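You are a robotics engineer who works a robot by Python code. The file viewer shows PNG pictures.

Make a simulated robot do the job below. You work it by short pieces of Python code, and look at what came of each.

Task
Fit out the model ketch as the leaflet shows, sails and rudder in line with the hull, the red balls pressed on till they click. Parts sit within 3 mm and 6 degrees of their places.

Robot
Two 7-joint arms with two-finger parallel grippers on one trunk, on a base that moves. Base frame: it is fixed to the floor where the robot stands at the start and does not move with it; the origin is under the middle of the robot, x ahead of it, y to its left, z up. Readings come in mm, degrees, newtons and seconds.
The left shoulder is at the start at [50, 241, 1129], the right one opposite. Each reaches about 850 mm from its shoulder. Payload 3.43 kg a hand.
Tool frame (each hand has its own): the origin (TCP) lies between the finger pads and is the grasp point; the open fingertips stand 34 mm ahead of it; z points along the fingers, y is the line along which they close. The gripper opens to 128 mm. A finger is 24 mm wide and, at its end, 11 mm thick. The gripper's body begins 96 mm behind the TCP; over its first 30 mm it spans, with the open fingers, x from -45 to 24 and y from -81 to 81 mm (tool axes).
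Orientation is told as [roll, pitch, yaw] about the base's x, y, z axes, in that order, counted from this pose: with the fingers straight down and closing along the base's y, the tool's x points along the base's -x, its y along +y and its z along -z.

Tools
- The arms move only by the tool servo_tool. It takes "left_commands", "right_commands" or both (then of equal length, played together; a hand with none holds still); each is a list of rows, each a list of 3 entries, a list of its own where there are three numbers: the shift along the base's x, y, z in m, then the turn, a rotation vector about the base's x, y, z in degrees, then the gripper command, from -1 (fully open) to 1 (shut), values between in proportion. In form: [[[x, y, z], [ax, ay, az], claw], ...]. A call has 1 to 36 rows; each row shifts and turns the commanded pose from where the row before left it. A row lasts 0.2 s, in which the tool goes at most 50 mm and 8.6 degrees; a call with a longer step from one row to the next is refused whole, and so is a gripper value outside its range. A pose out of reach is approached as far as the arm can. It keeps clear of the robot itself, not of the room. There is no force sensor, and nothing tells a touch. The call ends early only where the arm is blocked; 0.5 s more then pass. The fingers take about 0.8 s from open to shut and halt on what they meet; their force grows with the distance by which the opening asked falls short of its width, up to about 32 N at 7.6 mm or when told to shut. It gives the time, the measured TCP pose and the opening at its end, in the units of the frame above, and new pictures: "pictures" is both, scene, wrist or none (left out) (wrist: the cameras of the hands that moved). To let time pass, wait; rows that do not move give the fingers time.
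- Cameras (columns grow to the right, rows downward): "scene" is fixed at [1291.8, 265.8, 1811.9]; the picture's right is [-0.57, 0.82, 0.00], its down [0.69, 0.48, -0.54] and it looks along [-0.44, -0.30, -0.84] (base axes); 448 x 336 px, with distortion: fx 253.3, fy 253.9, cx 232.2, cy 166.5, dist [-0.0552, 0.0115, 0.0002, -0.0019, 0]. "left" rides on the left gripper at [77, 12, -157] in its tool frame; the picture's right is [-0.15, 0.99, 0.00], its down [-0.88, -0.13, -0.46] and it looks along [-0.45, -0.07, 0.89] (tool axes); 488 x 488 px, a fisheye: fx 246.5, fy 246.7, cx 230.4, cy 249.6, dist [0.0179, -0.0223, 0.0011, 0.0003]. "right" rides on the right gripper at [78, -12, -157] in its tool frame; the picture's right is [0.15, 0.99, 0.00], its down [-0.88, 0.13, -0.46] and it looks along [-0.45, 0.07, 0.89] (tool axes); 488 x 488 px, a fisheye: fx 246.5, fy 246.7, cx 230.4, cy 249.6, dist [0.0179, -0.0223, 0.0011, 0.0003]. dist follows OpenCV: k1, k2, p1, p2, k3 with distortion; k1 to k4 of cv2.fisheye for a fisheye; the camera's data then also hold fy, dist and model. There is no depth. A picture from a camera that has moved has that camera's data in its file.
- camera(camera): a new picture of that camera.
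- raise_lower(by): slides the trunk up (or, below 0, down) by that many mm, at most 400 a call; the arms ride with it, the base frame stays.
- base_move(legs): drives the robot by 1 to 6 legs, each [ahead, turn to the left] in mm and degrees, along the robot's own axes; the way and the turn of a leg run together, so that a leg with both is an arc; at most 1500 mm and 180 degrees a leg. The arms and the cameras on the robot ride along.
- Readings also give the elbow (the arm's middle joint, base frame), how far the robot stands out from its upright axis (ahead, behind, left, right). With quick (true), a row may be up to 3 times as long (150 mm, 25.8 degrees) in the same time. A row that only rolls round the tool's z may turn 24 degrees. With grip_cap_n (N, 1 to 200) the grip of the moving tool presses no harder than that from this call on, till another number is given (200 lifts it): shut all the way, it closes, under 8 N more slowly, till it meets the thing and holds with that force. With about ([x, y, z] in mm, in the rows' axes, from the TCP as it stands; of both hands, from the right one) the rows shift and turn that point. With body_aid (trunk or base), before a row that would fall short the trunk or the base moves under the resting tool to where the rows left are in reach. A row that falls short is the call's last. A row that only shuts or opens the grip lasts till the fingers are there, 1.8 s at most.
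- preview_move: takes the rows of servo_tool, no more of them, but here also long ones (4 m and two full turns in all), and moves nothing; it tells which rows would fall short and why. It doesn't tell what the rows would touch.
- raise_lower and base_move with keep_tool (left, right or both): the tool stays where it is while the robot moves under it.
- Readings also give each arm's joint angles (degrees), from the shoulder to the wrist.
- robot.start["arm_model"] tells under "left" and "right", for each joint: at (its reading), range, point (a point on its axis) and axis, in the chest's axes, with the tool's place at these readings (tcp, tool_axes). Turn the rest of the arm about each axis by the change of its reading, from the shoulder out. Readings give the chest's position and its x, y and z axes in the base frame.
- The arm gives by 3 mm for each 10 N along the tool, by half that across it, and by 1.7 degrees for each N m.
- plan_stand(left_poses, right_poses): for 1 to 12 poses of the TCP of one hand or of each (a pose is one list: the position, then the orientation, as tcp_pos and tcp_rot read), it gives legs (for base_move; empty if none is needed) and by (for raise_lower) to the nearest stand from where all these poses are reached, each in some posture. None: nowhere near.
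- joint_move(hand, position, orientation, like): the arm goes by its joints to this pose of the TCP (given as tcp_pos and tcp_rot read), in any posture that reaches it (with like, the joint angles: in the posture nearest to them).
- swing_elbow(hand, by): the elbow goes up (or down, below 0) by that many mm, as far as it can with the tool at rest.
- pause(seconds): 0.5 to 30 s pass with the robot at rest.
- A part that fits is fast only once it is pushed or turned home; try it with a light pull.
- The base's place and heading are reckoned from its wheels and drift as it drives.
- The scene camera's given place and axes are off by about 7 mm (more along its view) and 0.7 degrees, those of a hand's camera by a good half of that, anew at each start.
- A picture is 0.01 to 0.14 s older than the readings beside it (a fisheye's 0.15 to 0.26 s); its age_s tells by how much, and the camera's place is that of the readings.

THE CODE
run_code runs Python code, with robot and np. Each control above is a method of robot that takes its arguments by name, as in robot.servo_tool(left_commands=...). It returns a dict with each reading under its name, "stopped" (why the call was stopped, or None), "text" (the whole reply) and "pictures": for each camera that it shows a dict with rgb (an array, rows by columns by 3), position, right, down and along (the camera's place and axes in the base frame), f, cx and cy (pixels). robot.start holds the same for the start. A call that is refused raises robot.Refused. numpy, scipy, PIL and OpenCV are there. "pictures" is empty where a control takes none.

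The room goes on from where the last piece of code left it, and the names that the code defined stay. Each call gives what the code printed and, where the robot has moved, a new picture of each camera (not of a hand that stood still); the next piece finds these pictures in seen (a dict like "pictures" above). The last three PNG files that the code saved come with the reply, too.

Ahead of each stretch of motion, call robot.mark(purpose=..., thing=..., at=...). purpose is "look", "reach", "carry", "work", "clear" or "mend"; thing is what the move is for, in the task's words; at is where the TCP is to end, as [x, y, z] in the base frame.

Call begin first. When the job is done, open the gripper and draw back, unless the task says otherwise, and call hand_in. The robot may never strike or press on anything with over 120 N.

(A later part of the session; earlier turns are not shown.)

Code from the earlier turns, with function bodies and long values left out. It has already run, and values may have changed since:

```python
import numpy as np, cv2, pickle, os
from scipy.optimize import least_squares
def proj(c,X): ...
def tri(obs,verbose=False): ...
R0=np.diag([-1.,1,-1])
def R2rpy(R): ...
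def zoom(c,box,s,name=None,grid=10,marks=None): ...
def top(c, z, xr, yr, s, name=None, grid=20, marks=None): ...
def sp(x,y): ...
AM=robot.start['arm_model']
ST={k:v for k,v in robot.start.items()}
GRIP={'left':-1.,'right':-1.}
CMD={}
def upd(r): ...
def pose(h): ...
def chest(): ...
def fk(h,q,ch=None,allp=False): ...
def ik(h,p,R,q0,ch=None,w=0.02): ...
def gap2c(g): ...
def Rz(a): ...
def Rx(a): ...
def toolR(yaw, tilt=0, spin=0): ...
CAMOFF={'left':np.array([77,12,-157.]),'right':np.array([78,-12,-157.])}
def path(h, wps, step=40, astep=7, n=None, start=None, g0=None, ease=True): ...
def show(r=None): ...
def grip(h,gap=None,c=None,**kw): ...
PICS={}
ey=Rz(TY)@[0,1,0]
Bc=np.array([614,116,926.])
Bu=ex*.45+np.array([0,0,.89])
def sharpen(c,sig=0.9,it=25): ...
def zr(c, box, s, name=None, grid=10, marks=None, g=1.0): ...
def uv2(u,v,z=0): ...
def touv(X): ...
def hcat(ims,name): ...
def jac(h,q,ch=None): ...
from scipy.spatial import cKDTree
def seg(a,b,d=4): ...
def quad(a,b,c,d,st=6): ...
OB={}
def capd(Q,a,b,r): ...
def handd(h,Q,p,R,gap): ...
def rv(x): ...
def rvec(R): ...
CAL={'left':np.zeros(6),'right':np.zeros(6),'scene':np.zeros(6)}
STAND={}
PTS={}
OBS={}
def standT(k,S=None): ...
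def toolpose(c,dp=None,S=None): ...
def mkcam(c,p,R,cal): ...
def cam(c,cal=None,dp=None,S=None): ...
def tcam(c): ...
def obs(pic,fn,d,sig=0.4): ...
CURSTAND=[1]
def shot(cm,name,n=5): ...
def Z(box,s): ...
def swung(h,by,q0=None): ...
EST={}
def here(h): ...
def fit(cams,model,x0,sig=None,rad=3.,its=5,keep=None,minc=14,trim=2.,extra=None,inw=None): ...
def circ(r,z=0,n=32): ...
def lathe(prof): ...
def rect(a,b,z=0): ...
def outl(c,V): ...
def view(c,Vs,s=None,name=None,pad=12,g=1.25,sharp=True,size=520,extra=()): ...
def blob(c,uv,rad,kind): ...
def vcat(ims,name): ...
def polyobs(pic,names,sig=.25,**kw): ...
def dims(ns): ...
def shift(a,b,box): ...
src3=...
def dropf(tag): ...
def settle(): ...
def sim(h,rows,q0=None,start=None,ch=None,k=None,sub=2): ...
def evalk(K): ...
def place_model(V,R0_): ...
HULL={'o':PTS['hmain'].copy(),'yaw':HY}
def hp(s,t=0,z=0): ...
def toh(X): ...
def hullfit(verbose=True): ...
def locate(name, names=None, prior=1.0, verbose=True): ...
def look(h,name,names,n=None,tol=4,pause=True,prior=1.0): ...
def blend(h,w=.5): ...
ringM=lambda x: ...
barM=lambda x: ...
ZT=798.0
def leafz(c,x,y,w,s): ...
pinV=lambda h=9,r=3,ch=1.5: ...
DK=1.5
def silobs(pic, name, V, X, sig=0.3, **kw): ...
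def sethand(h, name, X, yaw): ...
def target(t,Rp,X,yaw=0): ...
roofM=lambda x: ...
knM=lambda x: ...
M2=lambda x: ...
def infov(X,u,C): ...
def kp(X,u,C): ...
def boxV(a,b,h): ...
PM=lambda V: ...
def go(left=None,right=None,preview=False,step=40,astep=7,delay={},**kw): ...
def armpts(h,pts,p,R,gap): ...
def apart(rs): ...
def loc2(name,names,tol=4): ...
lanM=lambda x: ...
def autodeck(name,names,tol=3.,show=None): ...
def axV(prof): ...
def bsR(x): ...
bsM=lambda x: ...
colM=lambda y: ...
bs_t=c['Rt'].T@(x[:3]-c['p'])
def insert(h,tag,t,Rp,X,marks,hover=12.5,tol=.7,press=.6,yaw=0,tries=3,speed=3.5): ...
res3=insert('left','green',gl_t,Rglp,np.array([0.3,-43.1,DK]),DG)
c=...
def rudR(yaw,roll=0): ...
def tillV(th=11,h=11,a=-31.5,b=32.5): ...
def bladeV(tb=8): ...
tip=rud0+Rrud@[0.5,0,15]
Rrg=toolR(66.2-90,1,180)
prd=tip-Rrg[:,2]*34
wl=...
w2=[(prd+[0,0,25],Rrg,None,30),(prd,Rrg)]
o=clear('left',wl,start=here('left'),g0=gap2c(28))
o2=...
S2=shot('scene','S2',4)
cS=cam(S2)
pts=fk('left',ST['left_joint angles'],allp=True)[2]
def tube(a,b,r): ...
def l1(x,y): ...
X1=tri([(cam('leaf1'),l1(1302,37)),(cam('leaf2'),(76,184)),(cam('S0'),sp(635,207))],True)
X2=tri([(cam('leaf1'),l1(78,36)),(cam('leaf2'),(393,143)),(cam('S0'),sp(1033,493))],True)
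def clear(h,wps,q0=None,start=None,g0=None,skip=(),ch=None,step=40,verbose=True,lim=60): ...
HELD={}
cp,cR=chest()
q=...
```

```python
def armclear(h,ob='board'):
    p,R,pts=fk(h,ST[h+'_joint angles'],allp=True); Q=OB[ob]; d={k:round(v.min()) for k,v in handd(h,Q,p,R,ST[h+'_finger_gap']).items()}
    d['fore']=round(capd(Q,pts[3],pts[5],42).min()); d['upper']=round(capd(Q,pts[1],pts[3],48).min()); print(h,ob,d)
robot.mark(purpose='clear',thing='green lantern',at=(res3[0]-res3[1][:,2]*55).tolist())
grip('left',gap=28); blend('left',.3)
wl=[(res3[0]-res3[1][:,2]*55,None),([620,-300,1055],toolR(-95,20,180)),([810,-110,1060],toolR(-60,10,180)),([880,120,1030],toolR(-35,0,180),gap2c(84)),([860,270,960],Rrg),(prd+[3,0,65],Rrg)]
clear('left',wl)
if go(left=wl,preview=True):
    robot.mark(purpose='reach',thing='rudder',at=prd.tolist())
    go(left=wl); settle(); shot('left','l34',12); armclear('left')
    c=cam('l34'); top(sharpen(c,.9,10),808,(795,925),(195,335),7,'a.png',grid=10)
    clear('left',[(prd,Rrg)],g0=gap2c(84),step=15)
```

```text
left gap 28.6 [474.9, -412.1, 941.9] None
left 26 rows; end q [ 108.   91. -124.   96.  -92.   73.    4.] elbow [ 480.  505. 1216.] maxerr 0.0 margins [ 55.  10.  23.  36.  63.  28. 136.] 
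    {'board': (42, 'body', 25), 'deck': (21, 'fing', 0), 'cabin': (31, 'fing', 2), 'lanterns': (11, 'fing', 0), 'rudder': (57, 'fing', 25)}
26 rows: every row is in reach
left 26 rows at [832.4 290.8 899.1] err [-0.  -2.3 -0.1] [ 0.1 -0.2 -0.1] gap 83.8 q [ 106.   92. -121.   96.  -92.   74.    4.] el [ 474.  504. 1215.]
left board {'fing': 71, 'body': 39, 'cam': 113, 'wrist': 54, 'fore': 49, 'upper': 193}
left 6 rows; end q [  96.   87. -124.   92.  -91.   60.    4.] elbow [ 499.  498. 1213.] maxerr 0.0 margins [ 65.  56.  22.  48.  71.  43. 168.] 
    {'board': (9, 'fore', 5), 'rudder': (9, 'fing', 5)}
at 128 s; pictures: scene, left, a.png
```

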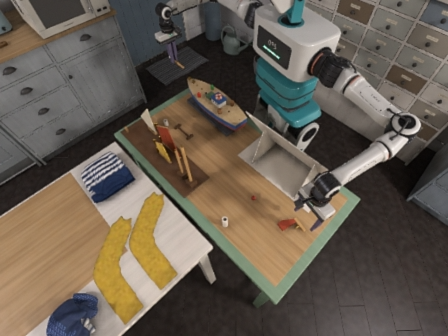

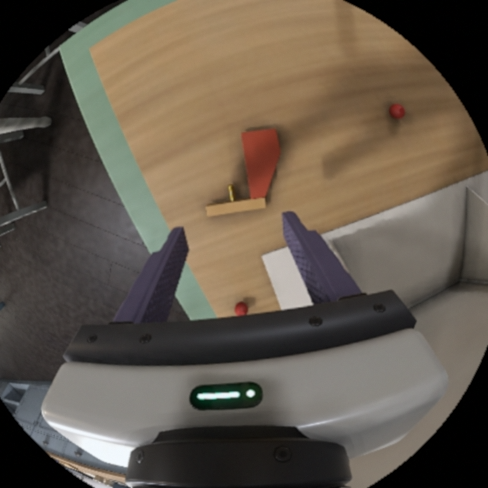

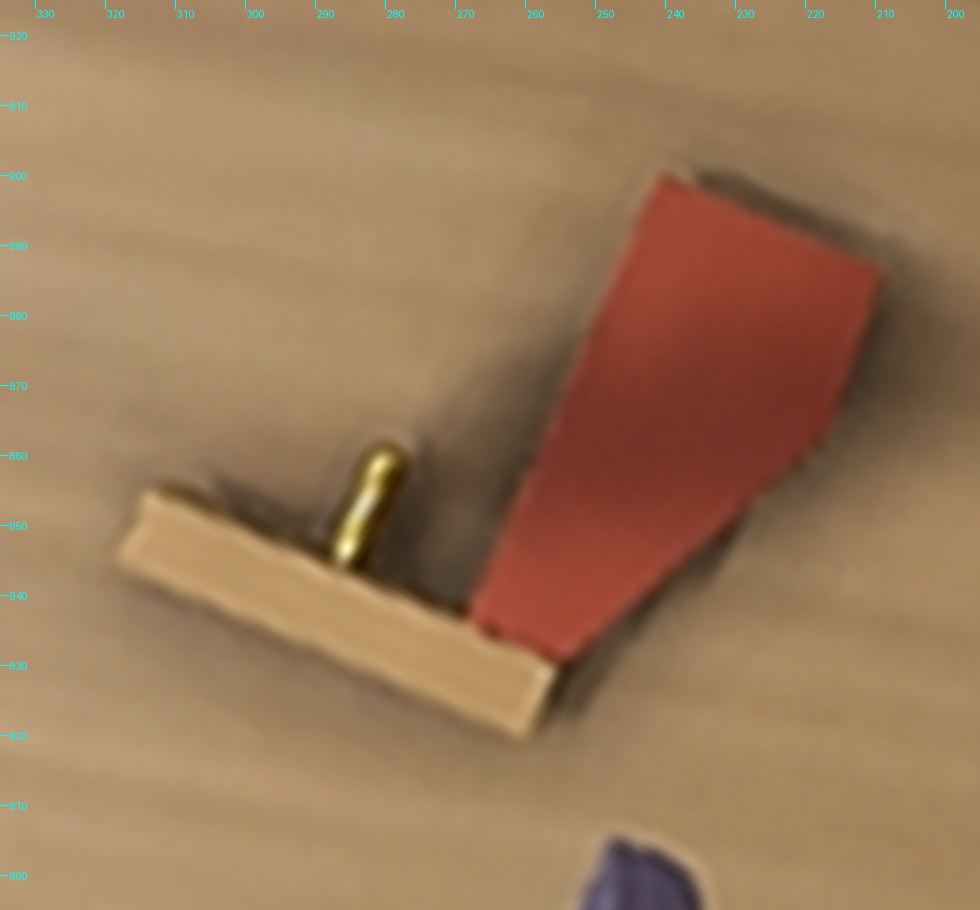

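```python
cams=[cam(k) for k in('l34','l8')]
def rudM(x):
    R=rudR(x[3],x[4]); o=x[:3]; th,tb,a,b,h=x[5:10]
    T=np.array([[X,-th/2,Z_] for X in(a,b) for Z_ in(0,h)]); B=np.array([[X,-tb/2,Z_] for X,Z_ in((x[10],0),(x[10],x[11]),(x[12],x[11]),(x[13],x[14]),(a,0))])
    return [T@R.T+o,B@R.T+o,lathe([(3,-3),(3,x[15]+1),(2,x[15])])@R.T+o]
x0=np.r_[843.5,285.8,ZT+5,66.2,0,10,8,-31.5,32,11,-17.3,-70,-52,-49.5,-46,-18]
x,i=fit(cams,rudM,x0,[3,3,2,2,2,2,2,2,2,1,2,2,2,2,3,2],keep=kp,rad=2,extra=lambda y:[(y[2]-y[5]/2-ZT)/.4,(y[2]-70*np.sin(np.radians(y[4]))*-1-y[6]/2-ZT)/.4]); print(x,i['mad'],i['sd']); xrud=x
hcat([view(c,rudM(x),size=600,pad=6) for c in cams],'a.png')
S3=shot('scene','S3',4); cS=cam(S3); pts=fk('left',ST['left_joint angles'],allp=True)[2]
zoom(sharpen(cS,.6,8),(295,105,425,225),8,'b.png',marks=proj(cS,np.vstack([tube(pts[3],pts[5],42)[::2],[X2]])));
for by in(15,30): q,el=swung('left',by); print(q.round(),touv(el)); clear('left',[(prd,Rrg)],q0=q,g0=gap2c(84),step=15)
```

```text
[844.01 285.24 805.06  66.47  -0.34  13.46  13.44 -32.56  30.    11.29 -18.02 -69.44 -52.33 -54.33 -44.48 -17.57] 0.13 [0.14 0.17 0.24 0.12 0.52 0.62 0.9  0.21 0.27 0.1  0.19 0.16 0.38 0.32 0.65 0.3 ]
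[  89.   92. -105.   97.  -92.   73.    4.] [ 477.56  504.54 1215.82]
left 6 rows; end q [  83.   87. -111.   92.  -92.   61.    4.] elbow [ 498.  499. 1210.] maxerr 0.0 margins [ 81.  56.  36.  48.  72.  43. 168.] 
    {'board': (8, 'fore', 5), 'rudder': (9, 'fing', 5)}
[  89.   92. -105.   97.  -92.   73.    4.] [ 477.56  504.54 1215.82]
left 6 rows; end q [  83.   87. -111.   92.  -92.   61.    4.] elbow [ 498.  499. 1210.] maxerr 0.0 margins [ 81.  56.  36.  48.  72.  43. 168.] 
    {'board': (8, 'fore', 5), 'rudder': (9, 'fing', 5)}
at 128 s; pictures: a.png, b.png
```

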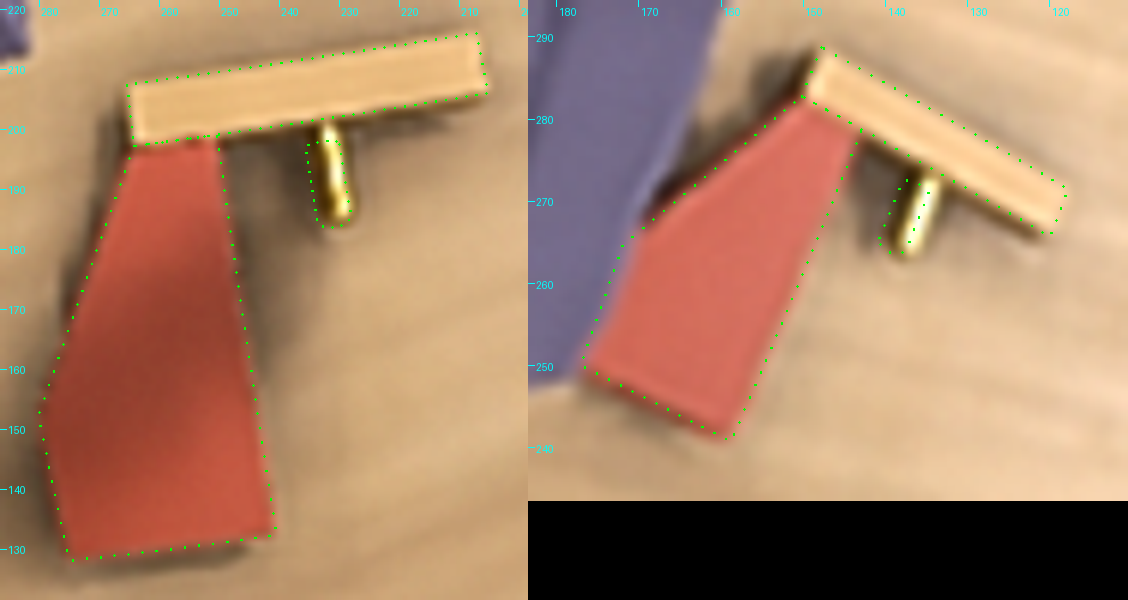

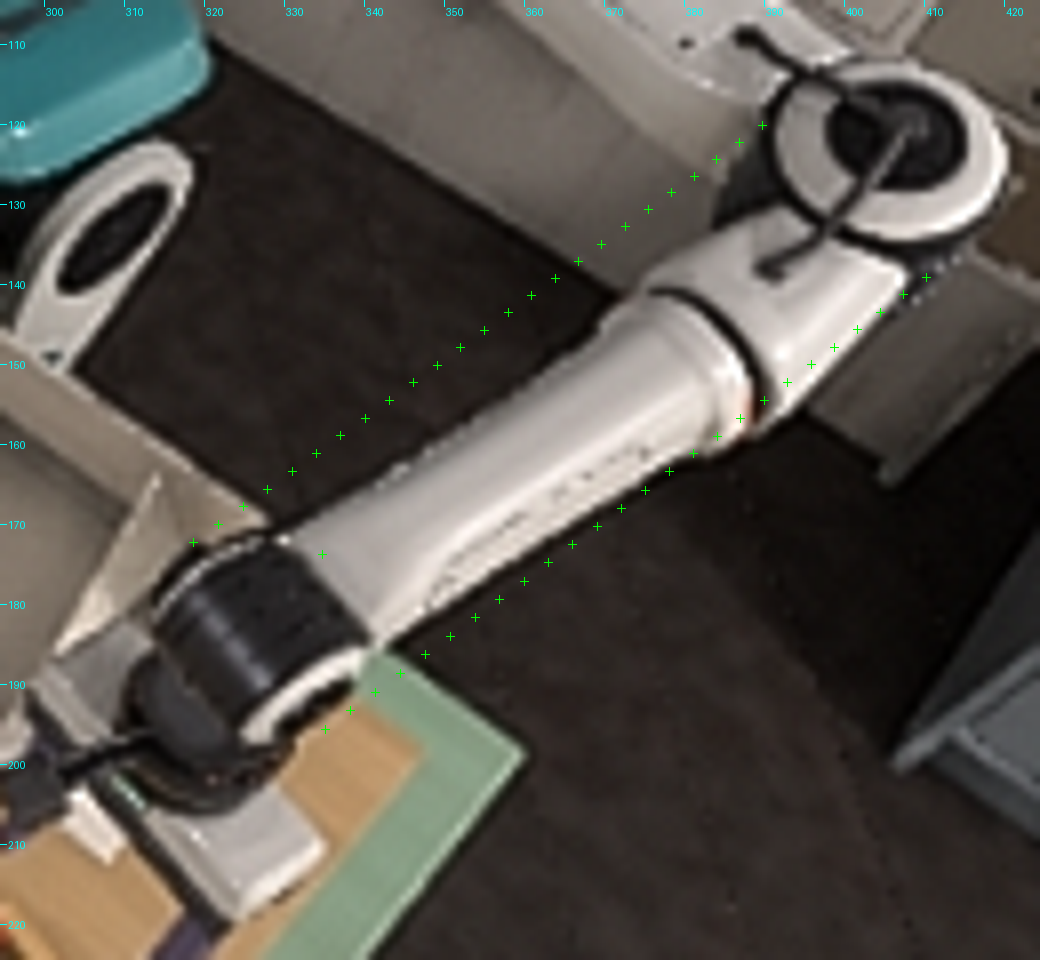

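```python
Rrud=rudR(xrud[3]); rud0=xrud[:3].copy()
Rrg=toolR(xrud[3]-90,1,180); tip=rud0+Rrud@[-1.3,0,14.7]; tip[2]=ZT+2.6; prd=tip-Rrg[:,2]*34
EST['left']=toolpose(PICS['l34']); blend('left',.4)
go(left=[(prd+[0,0,25],Rrg,gap2c(80),25),(prd,Rrg,None,10)]); settle(); shot('left','l35',12); armclear('left')
c=cam('l35'); x,i=fit([cam('l34'),cam('l8'),c],rudM,xrud,[3,3,2,2,2,2,2,2,2,1,2,2,2,2,3,2],keep=kp,rad=2,extra=lambda y:[(y[2]-y[5]/2-ZT)/.4,(y[2]+70*np.sin(np.radians(y[4]))-y[6]/2-ZT)/.4]); print(x,i['mad'])
y,i=fit([c],lambda y:rudM(np.r_[y[0],y[1],x[2],y[2],x[4:]])[:2],[x[0],x[1],x[3]],[3,3,2],keep=kp); print(y,i['mad'])
xr_=np.r_[y[0],y[1],x[2],y[2],x[4:]]; print('tip in rudder frame',rudR(y[2]).T@(c['p']+c['Rt'][:,2]*34-xr_[:3]),c['p'])
view(c,rudM(xr_),name='a.png',size=900,pad=22);
```

```text
left 6 rows at [830.9 290.5 833.9] err [ 1.4  0.4 -0.7] [-0.1  0.2 -0.2] gap 80.6 q [  97.   86. -126.   92.  -90.   61.    4.] el [ 503.  497. 1215.]
left board {'fing': 58, 'body': 37, 'cam': 121, 'wrist': 53, 'fore': 11, 'upper': 174}
[842.84 284.64 803.52  66.61   0.69  11.37  12.48 -30.63  32.33  11.35 -16.23 -69.78 -51.76 -53.34 -45.5  -17.04] 0.21
[842.92 284.96  66.64] 0.14
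tip in rudder frame [-0.12  2.93 12.64] [830.82 290.21 834.59]
at 130 s; pictures: scene, left, a.png
```

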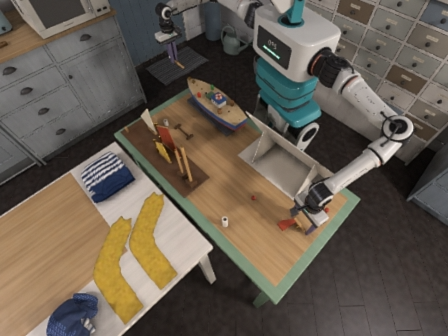

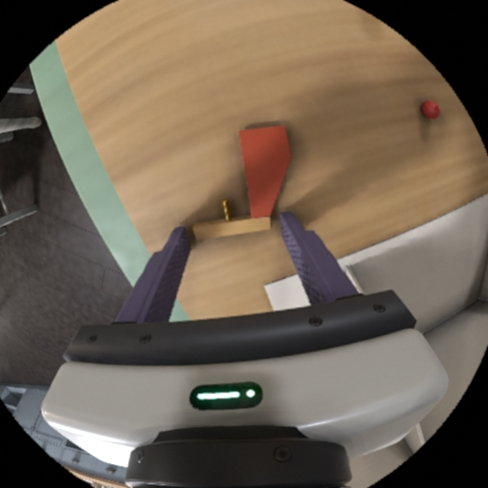

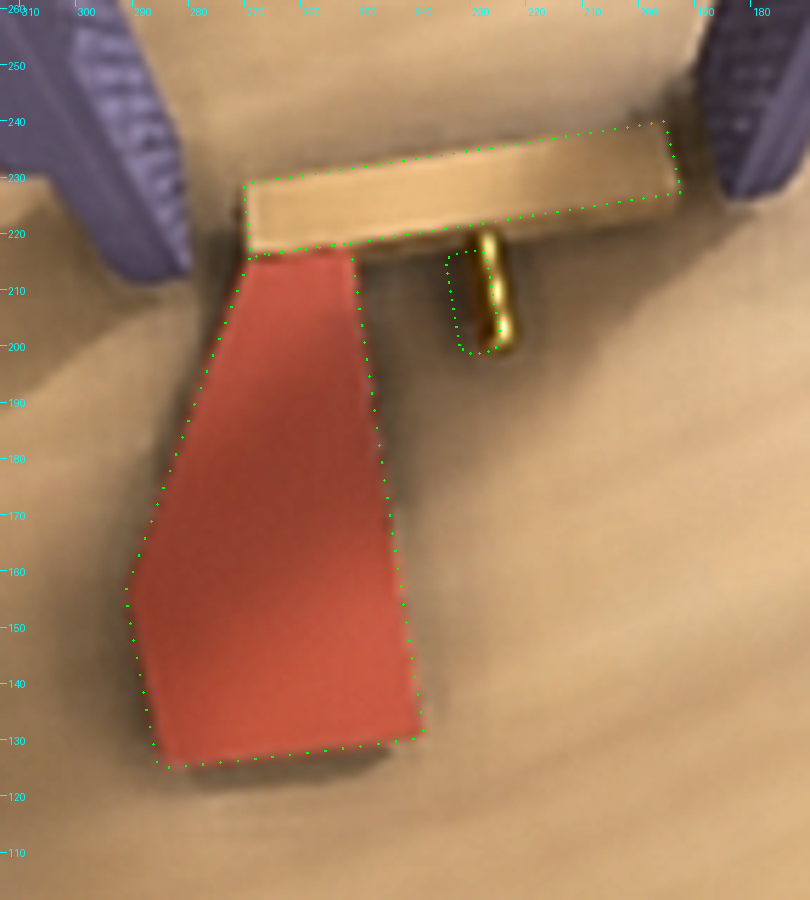

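```python
xr_[:3]+=rudR(xr_[3])@[2.3,0,0]; xr_[[7,8,10,12,13]]-=2.3
EST['left']=toolpose(PICS['l35']); blend('left',.6)
Rrud=rudR(xr_[3]); tip=xr_[:3]+Rrud@[-1.5,0,14.8]; tip[2]=ZT+2.4; prd=tip-Rrg[:,2]*34
go(left=[(prd,Rrg,gap2c(72))]); grip('left',c=1); settle(); shot('left','l36',12)
c=cam('l36'); y,i=fit([c],lambda y:rudM(np.r_[y[0],y[1],xr_[2],y[2],xr_[4:]])[:2],xr_[[0,1,3]],[3,3,2],keep=kp); print(y,i['mad'])
xr2=np.r_[y[0],y[1],xr_[2],y[2],xr_[4:]]; print('tip in rudder frame',rudR(y[2]).T@(c['p']+c['Rt'][:,2]*34-xr2[:3]),c['p'])
rud_t=c['Rt'].T@(xr2[:3]-c['p']); Rrudp=c['Rt'].T@rudR(y[2]); print(rud_t,Rrudp.round(3))
view(c,rudM(xr2),name='a.png',size=800,pad=15);
```

```text
left 1 rows at [826.9 290.8 835.4] err [-2.2 -1.   1. ] [-0.1  0.1  0.2] gap 71.7 q [  97.   87. -126.   92.  -91.   61.    5.] el [ 501.  497. 1213.]
left gap 62.9 [826.7, 290.5, 835.2] None
[842.26 286.38  67.14] 0.17
tip in rudder frame [-1.53  2.23 14.75] [827.4  290.84 835.29]
[14.78 -1.65 32.07] [[-0.01 -0.02 -1.  ]
 [-1.    0.    0.01]
 [ 0.    1.   -0.02]]
at 132 s; pictures: scene, left, a.png
```

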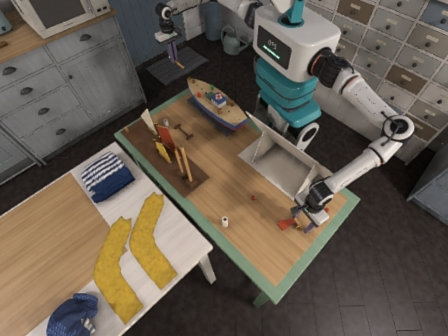

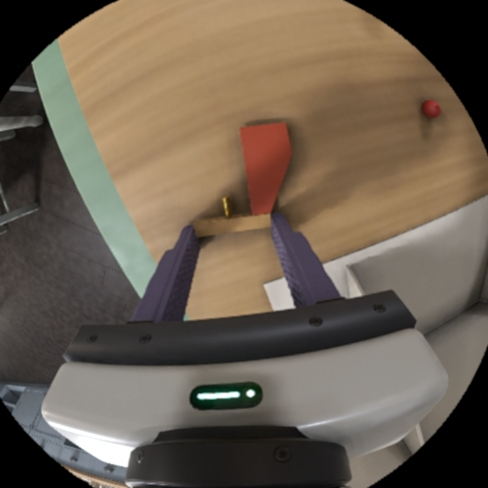

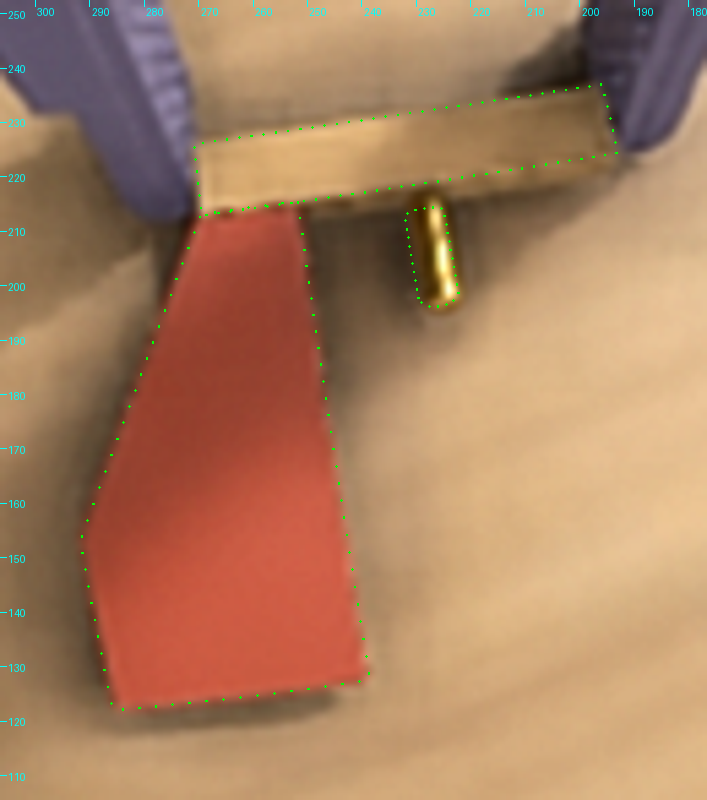

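```python
HELD['left']=63; HELD['right']=9; OB.pop('rudder')
EST['left']=toolpose(PICS['l36']); blend('left',.3)
wl=[(prd+[10,0,70],None),([870,240,1010],None),([850,20,1100],toolR(-20,15,-160)),([790,-170,1130],toolR(-15,30,-130))]
o=clear('left',wl)
back=220; cp,cR=chest(); ch=(cp-cR[:,0]*back,cR); sh=-cR[:,0]*back
pRd,RRd=target(rud_t,Rrudp,[-255.2,0,DK])
w3=[([545,-150,1080],toolR(-14,60,-70)),(pRd+[0,0,105],RRd),(pRd+[0,0,24],RRd,None,25),(pRd,RRd,None,15)]
o2=clear('left',w3,q0=o[-1][0],start=(o[-1][2]+sh,o[-1][3]),ch=ch); print(np.array([x[0] for x in o2[::4]]).round()); print(((o2[-1][1][[3,5]]-ch[0])@cR).round())
Robs=Rz(HULL['yaw'])@Rx(22)@R0; pobs=hp(-185,-15,250)-Robs@CAMOFF['right']; print(toh(pobs),Robs[:,2])
p,R=here('right'); o3=clear('right',[([470,-480,1050],None),(pobs,Robs)],start=(p+sh,R),ch=ch)
fc=mkcam(PICS['r33'],pobs,Robs,CAL['right']); print(proj(fc,np.array([hp(-255,0,0),hp(-255,0,35),hp(-180,0,0),hp(0,0,0),pobs+Robs@bs_t])))
q,pts,p,R,e=o2[-1]; q2,pts2,p2,R2,e=o3[-1]
print([round(min(v.min() for v in list(handd('right',Q,p2,R2,9).values())+[capd(Q,pts2[3],pts2[5],42)])-r) for Q,r in armpts('left',pts,p,R,63)])
```

```text
left 17 rows; end q [ 118.   29. -100.  111.  -96.   84.   39.] elbow [ 673.  284. 1351.] maxerr 0.0 margins [ 52.  52.  24.  30.  68.  25. 133.] 
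    {'board': (22, 'fore', 0)}
left 26 rows; end q [  83.  -20. -147.   92. -159.  112.  -29.] elbow [ 440.   77. 1168.] maxerr 0.0 margins [ 49.   1.   0.  23.   5.   3. 134.] 
    {'board': (41, 'fing', 25), 'deck': (1, 'fing', 25), 'barrels': (37, 'fing', 24)}
[[ 119.   28. -101.  112.  -98.   84.   38.]
 [ 120.   17. -108.  117. -110.   87.   31.]
 [ 121.    5. -117.  121. -123.   88.   24.]
 [ 121.   -9. -125.  117. -126.   93.   12.]
 [ 114.  -18. -133.  112. -133.  103.   -6.]
 [ 103.  -22. -141.  106. -145.  110.  -26.]
 [  84.  -20. -147.   93. -157.  112.  -29.]]
[[ 333.  125.  -53.]
 [ 256.  -33. -297.]]
[-107.     54.94  108.93] [ 0.36 -0.09 -0.93]
right 13 rows; end q [ 104.   29. -109.   87.  -94.   64.  -39.] elbow [ 327. -411. 1282.] maxerr 0.0 margins [58. 52. 34. 46. 70. 26. 86.] 
    {'cabin': (38, 'fing', 11), 'barrels': (55, 'fing', 12)}
[[158.34  60.71]
 [162.85  51.52]
 [149.3  132.23]
 [146.89 283.58]
 [247.85 124.07]]
[114, 244, 189, 175, 174]
at 132 s; pictures: none, as the robot has not moved
```

```python
def swung(h,by,q0=None):
    q=np.array(ST[h+'_joint angles'] if q0 is None else q0,float); p,R,J,pts=jac(h,q); z0=pts[3][2]; rg=np.array(AM[h]['range'])
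    for i in range(400):
        Pt,RR,J,pts=jac(h,q); n=np.linalg.svd(J)[2][-1]; dz=jac(h,q+n*.1)[3][3][2]-pts[3][2]
        if abs(dz)<.003 or (pts[3][2]-z0)*np.sign(by)>=abs(by): break
        q2=q+n*np.sign(dz*by)*1.0+np.degrees(np.linalg.pinv(J)@np.r_[p-Pt,np.radians(rvec(R@RR.T))*300])
        if (q2<rg[:,0]+2).any() or (q2>rg[:,1]-2).any(): break
        q=q2
    return q,pts[3]
for wlend in([([790,-170,1130],toolR(-15,30,-130))],[([800,-170,1130],toolR(-15,55,-80))]):
    o=clear('left',wl[:3]+wlend)
    w3=[([560,-130,1090],toolR(-14,72,-45)),(pRd+[0,0,105],RRd),(pRd+[0,0,24],RRd,None,25),(pRd,RRd,None,15)]
    for by in(-150,-280):
        q,el=swung('left',by,o[-1][0]); print(' swing',by,q.round(),touv(el+sh).round())
        o2=clear('left',w3,q0=q,start=(o[-1][2]+sh,o[-1][3]),ch=ch); print(((o2[-1][1][[3,5]]-ch[0])@cR).round().tolist())
```

```text
left 17 rows; end q [ 118.   29. -100.  111.  -96.   84.   39.] elbow [ 673.  284. 1351.] maxerr 0.0 margins [ 52.  52.  24.  30.  68.  25. 133.] 
    {'board': (22, 'fore', 0)}
 swing -150 [  86.   25.  -64.  111. -117.  113.   30.] [ 493.  302. 1209.]
left 26 rows; end q [  83.  -20. -147.   92. -158.  112.  -29.] elbow [ 440.   77. 1168.] maxerr 0.0 margins [ 50.   1.   0.  19.   6.   3. 142.] 
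    {'board': (41, 'fing', 25), 'deck': (1, 'fing', 25), 'barrels': (37, 'fing', 24)}
[[333.0, 125.0, -53.0], [256.0, -33.0, -297.0]]
 swing -280 [  86.   25.  -64.  111. -117.  113.   30.] [ 493.  302. 1209.]
left 26 rows; end q [  83.  -20. -147.   92. -158.  112.  -29.] elbow [ 440.   77. 1168.] maxerr 0.0 margins [ 50.   1.   0.  19.   6.   3. 142.] 
    {'board': (41, 'fing', 25), 'deck': (1, 'fing', 25), 'barrels': (37, 'fing', 24)}
[[333.0, 125.0, -53.0], [256.0, -33.0, -297.0]]
left 24 rows; end q [ 121.   27. -111.  127. -125.   85.   11.] elbow [ 671.  273. 1361.] maxerr 0.0 margins [ 49.  50.  24.  17.  39.  25. 142.] 
    {'board': (22, 'fore', 0)}
 swing -150 [  87.   29.  -78.  127. -142.  108.  -10.] [ 489.  322. 1209.]
left 19 rows; end q [  83.  -20. -147.   92. -159.  112.  -29.] elbow [ 440.   77. 1168.] maxerr 0.0 margins [ 56.   1.   0.  17.   5.   3. 143.] 
    {'board': (41, 'fing', 18), 'deck': (1, 'fing', 18), 'barrels': (37, 'fing', 17)}
[[333.0, 125.0, -53.0], [256.0, -33.0, -297.0]]
 swing -280 [  78.   27.  -69.  127. -149.  113.  -17.] [ 487.  312. 1170.]
left 19 rows; end q [  83.  -20. -147.   92. -159.  112.  -29.] elbow [ 440.   77. 1168.] maxerr 0.0 margins [ 57.   1.   0.  17.   5.   3. 143.] 
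    {'board': (41, 'fing', 18), 'deck': (1, 'fing', 18), 'barrels': (37, 'fing', 17)}
[[333.0, 125.0, -53.0], [256.0, -33.0, -297.0]]
at 132 s; pictures: none, as the robot has not moved
```

```python
def arc(legs,ch=None):
    cp,cR=ch or chest(); cp=cp.copy()
    for L,a in legs:
        f=np.radians(a); d=np.array([L*np.sinc(f/np.pi),L*(1-np.cos(f))/f if f else 0,0]); cp=cp+cR@d; cR=Rz(a)@cR
    return cp,cR
def ride(ch,p,R):
    cp,cR=chest(); M=ch[1]@cR.T; return ch[0]+M@(p-cp),M@R
wl=[(prd+[10,0,70],None),([870,240,1010],None),([850,20,1100],toolR(-20,15,-160)),([770,-260,1130],toolR(-30,35,-130))]
o=clear('left',wl)
for legs in([[-260,30]],[[-300,25]],[[-330,0]],[[-320,15]]):
    ch=arc(legs); st=ride(ch,*o[-1][2:4]); print(legs,touv(ch[0]).round(),'hand',touv(st[0]).round())
    w3=[([570,-150,1080],toolR(-12,65,-60)),(pRd+[0,0,105],RRd),(pRd+[0,0,24],RRd,None,25),(pRd,RRd,None,15)]
    for by in(0,-150):
        q,el=swung('left',by,o[-1][0]) if by else (o[-1][0],0)
        o2=clear('left',w3,q0=q,start=st,ch=ch); print(((o2[-1][1][[3,5]]-ch[0])@ch[1]).round().tolist())
```

```text
left 20 rows; end q [ 116.   19.  -99.  106. -101.   76.   32.] elbow [ 684.  227. 1350.] maxerr 0.0 margins [ 53.  42.  24.  30.  63.  25. 136.] 
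    {'board': (22, 'fore', 0)}
[[-260, 30]] [  47.  -36. 1221.] hand [ 527.  132. 1129.]
left 27 rows; end q [  95.  -21. -132.   92. -163.   80.  -48.] elbow [ 329.  177. 1232.] maxerr 53.4 margins [ 52.   0.  15.  38.   1.  30. 124.] 
    {'board': (16, 'fing', 26), 'deck': (36, 'fing', 26)}
[[334.0, 115.0, 11.0], [277.0, -98.0, -194.0]]
left 27 rows; end q [  98.  -22. -137.   95. -164.   78.  -41.] elbow [ 328.  175. 1246.] maxerr 59.2 margins [ 61.   0.  10.  38.   0.  12. 125.] 
    {'board': (1, 'fing', 26), 'deck': (29, 'fing', 26)}
[[332.0, 114.0, 25.0], [284.0, -76.0, -204.0]]
[[-300, 25]] [   6.  -25. 1221.] hand [ 499.  100. 1129.]
left 27 rows; end q [  93.  -20. -135.   86. -164.   78.  -46.] elbow [ 307.  170. 1223.] maxerr 47.3 margins [ 53.   1.  12.  39.   0.  33. 125.] 
    {'board': (17, 'fing', 26), 'deck': (30, 'fing', 26)}
[[337.0, 122.0, 2.0], [318.0, -90.0, -210.0]]
left 27 rows; end q [  94.  -20. -136.   86. -164.   77.  -45.] elbow [ 307.  170. 1227.] maxerr 48.5 margins [ 63.   0.  11.  39.   0.  12. 125.] 
    {'board': (14, 'fing', 26), 'deck': (29, 'fing', 26)}
[[337.0, 122.0, 5.0], [319.0, -86.0, -211.0]]
[[-330, 0]] [ -19.   46. 1221.] hand [ 481.  -49. 1129.]
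left 25 rows; end q [  82.  -16. -146.   73. -164.   93.  -36.] elbow [ 344.  119. 1164.] maxerr 0.0 margins [ 53.   7.   1.  39.   0.  21. 135.] 
    {'board': (38, 'fing', 11), 'deck': (1, 'fing', 24), 'barrels': (37, 'fing', 23)}
[[340.0, 146.0, -57.0], [366.0, -33.0, -297.0]]
left 25 rows; end q [  82.  -16. -146.   73. -164.   93.  -36.] elbow [ 344.  119. 1164.] maxerr 0.0 margins [ 64.   7.   1.  39.   0.  12. 135.] 
    {'board': (38, 'fing', 11), 'deck': (1, 'fing', 24), 'barrels': (37, 'fing', 23)}
[[340.0, 146.0, -57.0], [366.0, -33.0, -297.0]]
[[-320, 15]] [ -15.    3. 1221.] hand [ 493.   40. 1129.]
left 26 rows; end q [  89.  -18. -140.   80. -164.   83.  -42.] elbow [ 318.  152. 1202.] maxerr 31.3 margins [ 54.   0.   5.  39.   0.  28. 130.] 
    {'board': (24, 'fing', 25), 'deck': (19, 'fing', 25), 'barrels': (56, 'fing', 23)}
[[340.0, 131.0, -19.0], [346.0, -69.0, -243.0]]
left 26 rows; end q [  89.  -18. -140.   80. -164.   83.  -42.] elbow [ 318.  152. 1202.] maxerr 31.3 margins [ 63.   0.   5.  39.   0.  12. 130.] 
    {'board': (24, 'fing', 25), 'deck': (19, 'fing', 25), 'barrels': (56, 'fing', 23)}
[[340.0, 131.0, -19.0], [346.0, -69.0, -243.0]]
at 132 s; pictures: none, as the robot has not moved
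```

```python
ch=arc([[-260,0]])
ppre=pRd+[0,0,110]-RRd[:,2]*40
for wend in(([790,-170,1130],toolR(-15,15,180)),([800,-200,1110],toolR(-25,25,180)),([780,-260,1110],toolR(-40,25,180))):
  wl=[(prd+[10,0,70],None),([870,240,1010],None),([850,20,1080],toolR(-22,10,180)),wend]
  o=clear('left',wl); q0=o[-1][0]
  for like in([35,3,-75,82,-58,-75,92],[55,5,-90,90,-40,-90,95]):
    qt,e=ik('left',ppre,RRd,like,ch); print('  target',qt.round(),round(e,1))
    path_=[fk('left',q0+(qt-q0)*s,ch,True) for s in np.linspace(0,1,21)]
    print('  ',[touv(x[0]).round().tolist() for x in path_[::4]])
    d={nm:round(min(min(min(v.min() for v in handd('left',Q,p,R,63).values()),capd(Q,pts[3],pts[5],42).min(),cKDTree(Q).query((np.vstack([tillV(),bladeV()])@Rrudp.T+rud_t)@R.T+p)[0].min()) for p,R,pts in path_)) for nm,Q in OB.items() if nm in('board','deck','barrels','cabin')}; print('  ',d)
    o2=clear('left',[(pRd+[0,0,60],RRd),(pRd,RRd,None,15)],q0=qt,start=(ppre,RRd),ch=ch)
```

```text
left 17 rows; end q [ 117.   27. -100.   98.  -80.   87.   76.] elbow [ 677.  271. 1349.] maxerr 0.0 margins [53. 50. 24. 37. 72. 25. 96.] 
    {'board': (22, 'fore', 0)}
  target [ 31.   5. -75. 107. -57. -92.  71.] 0.0
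   [[552.0, 29.0, 1129.0], [469.0, -145.0, 1073.0], [401.0, -253.0, 1120.0], [426.0, -269.0, 1184.0], [508.0, -199.0, 1161.0], [528.0, -74.0, 1030.0]]
   {'board': 44, 'deck': 40, 'cabin': 108, 'barrels': 91}
left 7 rows; end q [ 29.   6. -77.  86. -60. -82.  91.] elbow [300. 236. 951.] maxerr 0.0 margins [ 95.  29.  70.  40. 104.  25.  81.] 
    {'board': (41, 'fing', 6), 'deck': (1, 'fing', 6), 'barrels': (37, 'fing', 5)}
  target [  50.    7.  -92.  107.  -40. -107.   85.] 0.0
   [[552.0, 29.0, 1129.0], [475.0, -143.0, 1082.0], [423.0, -249.0, 1128.0], [455.0, -264.0, 1178.0], [525.0, -197.0, 1144.0], [528.0, -74.0, 1030.0]]
   {'board': 44, 'deck': 40, 'cabin': 96, 'barrels': 85}
left 7 rows; end q [ 42.   7. -92.  86. -46. -93.  99.] elbow [353. 231. 989.] maxerr 0.0 margins [108.  30.  55.  40. 118.  12.  73.] 
    {'board': (41, 'fing', 6), 'deck': (1, 'fing', 6), 'barrels': (37, 'fing', 5)}
left 18 rows; end q [ 115.   27. -101.  103.  -93.   79.   74.] elbow [ 683.  269. 1337.] maxerr 0.0 margins [55. 50. 24. 35. 71. 25. 98.] 
    {'board': (22, 'fore', 0)}
  target [ 31.   5. -75. 107. -57. -92.  71.] 0.0
   [[568.0, 1.0, 1109.0], [456.0, -162.0, 1063.0], [379.0, -255.0, 1124.0], [409.0, -262.0, 1197.0], [500.0, -192.0, 1169.0], [528.0, -74.0, 1030.0]]
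   {'board': 44, 'deck': 40, 'cabin': 108, 'barrels': 94}
left 7 rows; end q [ 29.   6. -77.  86. -60. -82.  91.] elbow [300. 236. 951.] maxerr 0.0 margins [ 95.  29.  70.  40. 104.  25.  81.] 
    {'board': (41, 'fing', 6), 'deck': (1, 'fing', 6), 'barrels': (37, 'fing', 5)}
  target [  50.    7.  -92.  107.  -40. -107.   85.] 0.0
   [[568.0, 1.0, 1109.0], [462.0, -158.0, 1070.0], [398.0, -251.0, 1130.0], [435.0, -259.0, 1188.0], [516.0, -192.0, 1151.0], [528.0, -74.0, 1030.0]]
   {'board': 44, 'deck': 40, 'cabin': 101, 'barrels': 87}
left 7 rows; end q [ 42.   7. -92.  86. -46. -93.  99.] elbow [353. 231. 989.] maxerr 0.0 margins [108.  30.  55.  40. 118.  12.  73.] 
    {'board': (41, 'fing', 6), 'deck': (1, 'fing', 6), 'barrels': (37, 'fing', 5)}
left 19 rows; end q [113.  20. -99.  97. -91.  74.  61.] elbow [ 691.  231. 1333.] maxerr 0.0 margins [ 55.  43.  24.  36.  72.  25. 111.] 
    {'board': (22, 'fore', 0)}
  target [ 31.   5. -75. 107. -57. -92.  71.] 0.0
   [[559.0, -62.0, 1109.0], [445.0, -206.0, 1075.0], [378.0, -280.0, 1139.0], [415.0, -273.0, 1202.0], [504.0, -195.0, 1167.0], [528.0, -74.0, 1030.0]]
   {'board': 44, 'deck': 40, 'cabin': 108, 'barrels': 93}
left 7 rows; end q [ 29.   6. -77.  86. -60. -82.  91.] elbow [300. 236. 951.] maxerr 0.0 margins [ 95.  29.  70.  40. 104.  25.  81.] 
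    {'board': (41, 'fing', 6), 'deck': (1, 'fing', 6), 'barrels': (37, 'fing', 5)}
  target [  50.    7.  -92.  107.  -40. -107.   85.] 0.0
   [[559.0, -62.0, 1109.0], [452.0, -203.0, 1082.0], [397.0, -276.0, 1143.0], [439.0, -271.0, 1193.0], [518.0, -196.0, 1151.0], [528.0, -74.0, 1030.0]]
   {'board': 44, 'deck': 40, 'cabin': 101, 'barrels': 87}
left 7 rows; end q [ 42.   7. -92.  86. -46. -93.  99.] elbow [353. 231. 989.] maxerr 0.0 margins [108.  30.  55.  40. 118.  12.  73.] 
    {'board': (41, 'fing', 6), 'deck': (1, 'fing', 6), 'barrels': (37, 'fing', 5)}
at 132 s; pictures: none, as the robot has not moved
```

```python
wl=[(prd+[10,0,70],None),([870,240,1010],None),([850,20,1080],toolR(-22,10,180)),([780,-260,1110],toolR(-40,25,180))]
robot.mark(purpose='carry',thing='rudder',at=pRd.tolist())
go(left=wl,step=35); settle(); shot('left','l37',8); print(shift(PICS['l36'],PICS['l37'],(245,125,290,205)))
ct=tcam('l37'); V=[v@Rrudp.T+rud_t for v in rudM(np.r_[0,0,0,0,0,xr_[5:]])]
def rudT(o,R): return [(v@rudR(0))@R.T+o for v in rudM(np.r_[0,0,0,0,0,xr_[5:]])]
y,i=fit([ct],lambda y:rudT(rud_t+y[:3],Rrudp@rv(y[3:]))[:2],np.zeros(6),[2,2,.5,3,.5,.5],keep=kp); print(y,i['mad'],i['sd'])
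view(ct,rudT(rud_t,Rrudp),name='a.png',size=600)
if ST['left_finger_gap']>61 and np.abs(y[:3]).max()<2:
    upd(robot.base_move(legs=[[-260,0]])); EST.clear(); CMD.clear(); CURSTAND[0]=2; show(); print(touv(ST['chest position']))
```

```text
left 22 rows at [ 779.3 -261.8 1111.5] err [-0.7 -1.8  1.5] [0.4 0.1 0. ] gap 62.9 q [111.  20. -97.  96. -92.  76.  60.] el [ 694.  232. 1326.]
[-3.81 -4.09]
[ 0.14  0.02 -0.22 -1.01 -0.3   0.57] 0.2 [0.1  0.11 0.26 0.6  0.11 0.33]
left [ 536.4 -160.4 1110.3] [ -0.1  25.  139.8] gap 62.9 q [110.9, 20.4, -96.7, 97.1, -92.1, 75.6, 60.8] el [484.1, 207.0, 1326.1]
right [ 204.5 -599.8  985.1] [  -0.1   -0.1 -104.1] gap 8.6 q [112.3, 87.3, -113.3, 97.5, -89.2, 88.9, -88.5] el [-81.8, -515.1, 1223.9]
t 139.6 base [53.5, 25.5, -22.9] chest [52.5, 24.7, 1221.8] stopped None
[  47.12   33.85 1221.8 ]
at 140 s; pictures: scene, right, left, a.png
```

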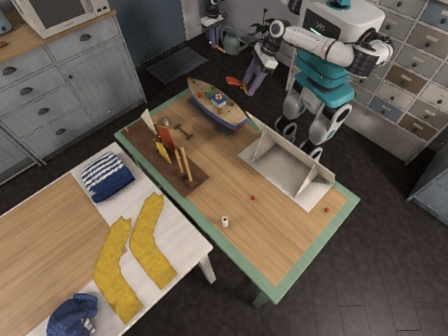

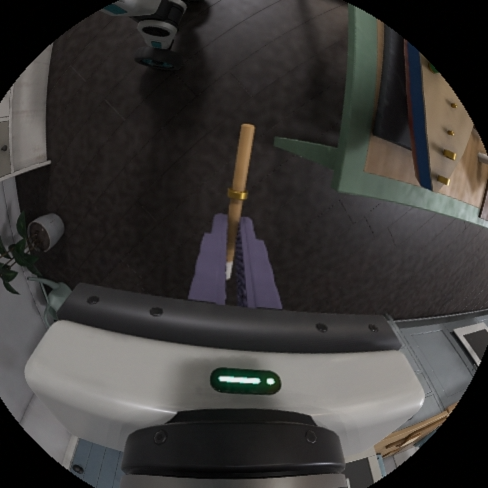

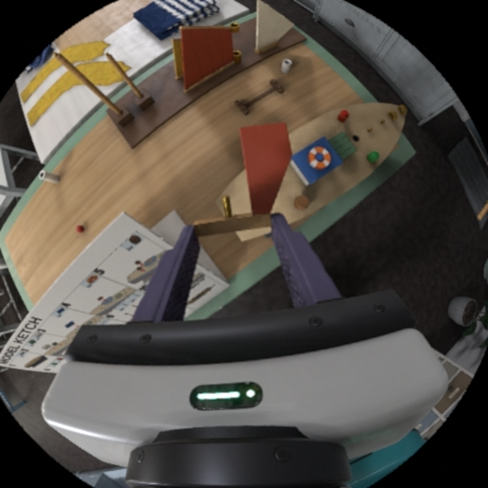

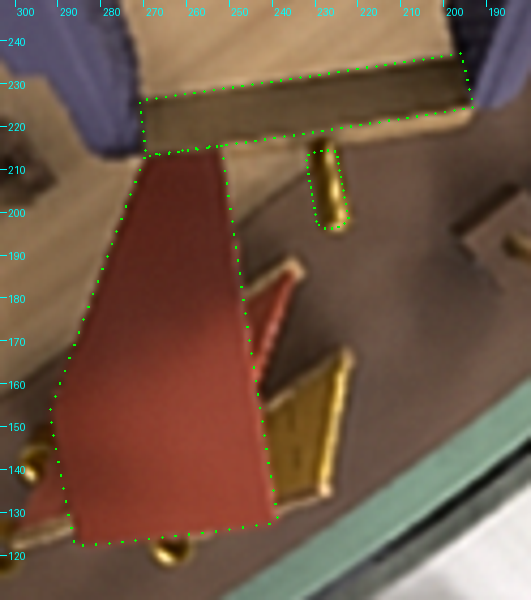

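```python
src3=src3.replace("-{CURSTAND[0]})","-{1})").replace("STAND[CURSTAND[0]]=np.zeros(3)","STAND[1]=np.zeros(3)").replace("{CURSTAND[0]:np.zeros(3),","{1:np.zeros(3),")
exec(src3[src3.index('def BA('):src3.index('CURSTAND=[1]')])
def posew(h):
    A,b=standT(CURSTAND[0]); p,R=pose(h); return A@p+b,A@R
def chest():
    A,b=standT(CURSTAND[0]); return A@np.array(ST['chest position'],float)+b, A@np.array(ST['chest axes'],float).T
def toread(p,R):
    A,b=standT(CURSTAND[0]); return A.T@(p-b),A.T@R
def here(h): return EST[h] if h in EST else posew(h)
def go(left=None,right=None,preview=False,step=40,astep=7,delay={},**kw):
    rs={};ends={}; W={h:w for h,w in(('left',left),('right',right)) if w is not None}
    for h,w in W.items(): rs[h],ends[h]=path(h,w,step,astep,start=here(h))
    N=max(len(v)+delay.get(h,0) for h,v in rs.items())
    for h,w in W.items():
        d=delay.get(h,0); rs[h],ends[h]=path(h,w,step,astep,n=N-d,start=here(h)); rs[h]=[[[0,0,0],[0,0,0],GRIP[h]]]*d+rs[h]
    if preview and len(rs)==2: print('hands apart',apart(rs))
    A,b=standT(CURSTAND[0]); rs={h:[[(A.T@r[0]).tolist(),(A.T@r[1]).tolist(),r[2]] for r in v] for h,v in rs.items()}
    if preview:
        r=robot.preview_move(**{h+'_commands':v[:36] for h,v in rs.items()}); print(N,'rows:',r['text']); return 'short' not in r['text']
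    for i in range(0,N,36):
        r=upd(robot.servo_tool(**{h+'_commands':v[i:i+36] for h,v in rs.items()},**kw))
        if r['stopped']: print('STOPPED',r['stopped']); break
    for h in rs:
        GRIP[h]=ends[h][2]; CMD[h]=ends[h][:2]; EST[h]=CMD[h]; p,R=posew(h)
        if r['stopped'] or np.linalg.norm(p-ends[h][0])>12: EST.pop(h)
        print(h,N,'rows at',p.round(1),'err',np.round(p-ends[h][0],1),np.round(rvec(R@ends[h][1].T),1),'gap',ST[h+'_finger_gap'],'q',np.round(ST[h+'_joint angles']),'el',touv(ST[h+'_elbow']).round())
    return r
def jmove(h,p,R,like):
    pr_,Rr2=toread(p,R); upd(robot.joint_move(hand=h,position=pr_.tolist(),orientation=R2rpy(Rr2).tolist(),like=list(map(float,like))))
    CMD[h]=EST[h]=(np.array(p,float),R); q,Q=posew(h); print(h,'jmove err',(q-p).round(1),rvec(Q@R.T).round(1),'q',np.round(ST[h+'_joint angles']),ST['stopped'])
def fitstand(pics):
    k=CURSTAND[0]; L=[(a,b,v) for (a,b),v in OBS.items() if a in pics and b in PTS and not b.startswith('T:')]
    def f(s):
        C={a:cam(a,None,np.zeros(6),{k:s}) for a in pics}; return np.r_[np.concatenate([(proj(C[a],PTS[b])-v[0]) for a,b,v in L]),s/[15,15,1.]]
    r=least_squares(f,STAND.get(k,np.zeros(3)),loss='soft_l1'); STAND[k]=r.x; print('stand',k,r.x,len(L),'rms',np.sqrt(np.mean(r.fun[:-3]**2)).round(2))
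settle(); shot('left','l38',8); shot('right','r38',4)
c=cam('l38'); ks=['hmain','jibA','jibF','rackC','mainbase','mizbase','slvS','slvL','ball1','redpeak']
zr(sharpen(c,.9,8),(20,20,420,260),3.6,'a.png',marks=proj(c,np.array([PTS[k] for k in ks])),g=1.2,grid=20)
print(autodeck('l38',['hmain','jibA','jibF'],tol=5),autodeck('r38',['jibA','jibF'],tol=5))
```

```text
{'jibA': [0.9, 1.2], 'jibF': [0.9, 1.4], 'hmain': [1.1, 0.9, np.float64(5.8)]} {'jibA': [-1.4, -2.4], 'jibF': [-1.5, -2.3]}
at 140 s; pictures: scene, a.png
```

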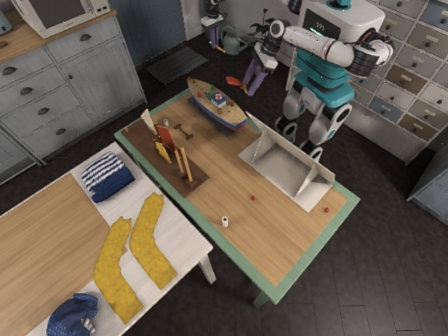

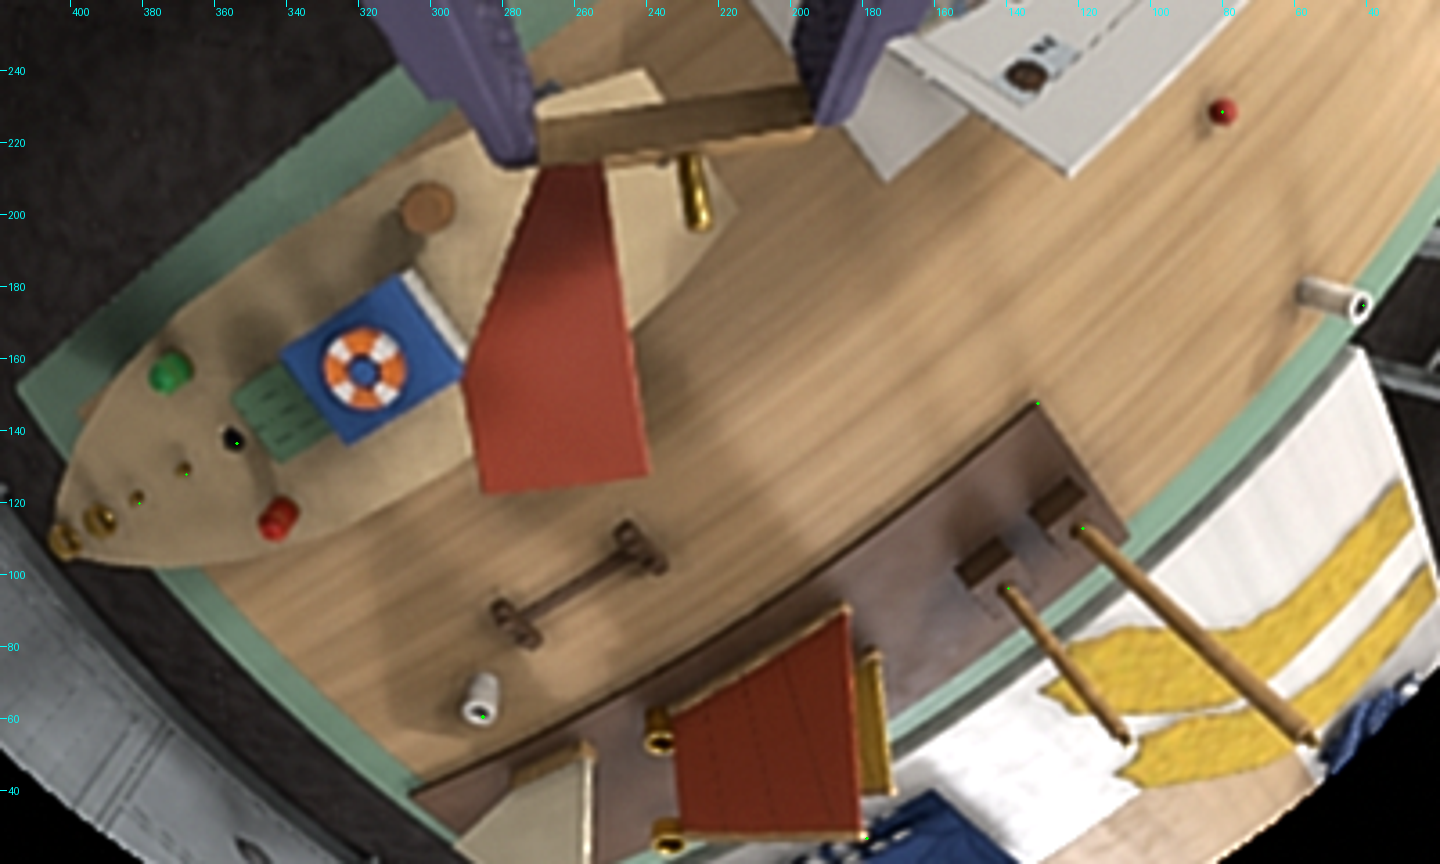

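```python
obs('l38',Z((20,20,420,260),3.6),{'rackC':(1037,403),'mainbase':(1081,530),'mizbase':(1007,589),'slvS':(480,712),'slvL':(1361,307),'ball1':(1222,112),'plateC':(887,182),'sternS':(644,68),'miztop':(1127,741),'maintop':(1312,741)},.5)
fitstand(['l38','r38'])
pRd,RRd=target(rud_t,Rrudp,[-255.2,0,DK]); ppre=pRd+[0,0,110]-RRd[:,2]*40
qt,e=ik('left',ppre,RRd,[42,6,-85,107,-48,-100,80]); print(qt.round(),e)
try:
    jmove('left',ppre,RRd,qt); settle(); shot('left','l39',6)
except robot.Refused as e: print('refused',e)
```

```text
stand 2 [ 1.7  -1.35  0.38] 14 rms 0.53
[  42.    7.  -85.  107.  -48. -101.   79.] 0.00023429140078276963
refused it found no way there; nothing moved
at 140 s; pictures: scene
```

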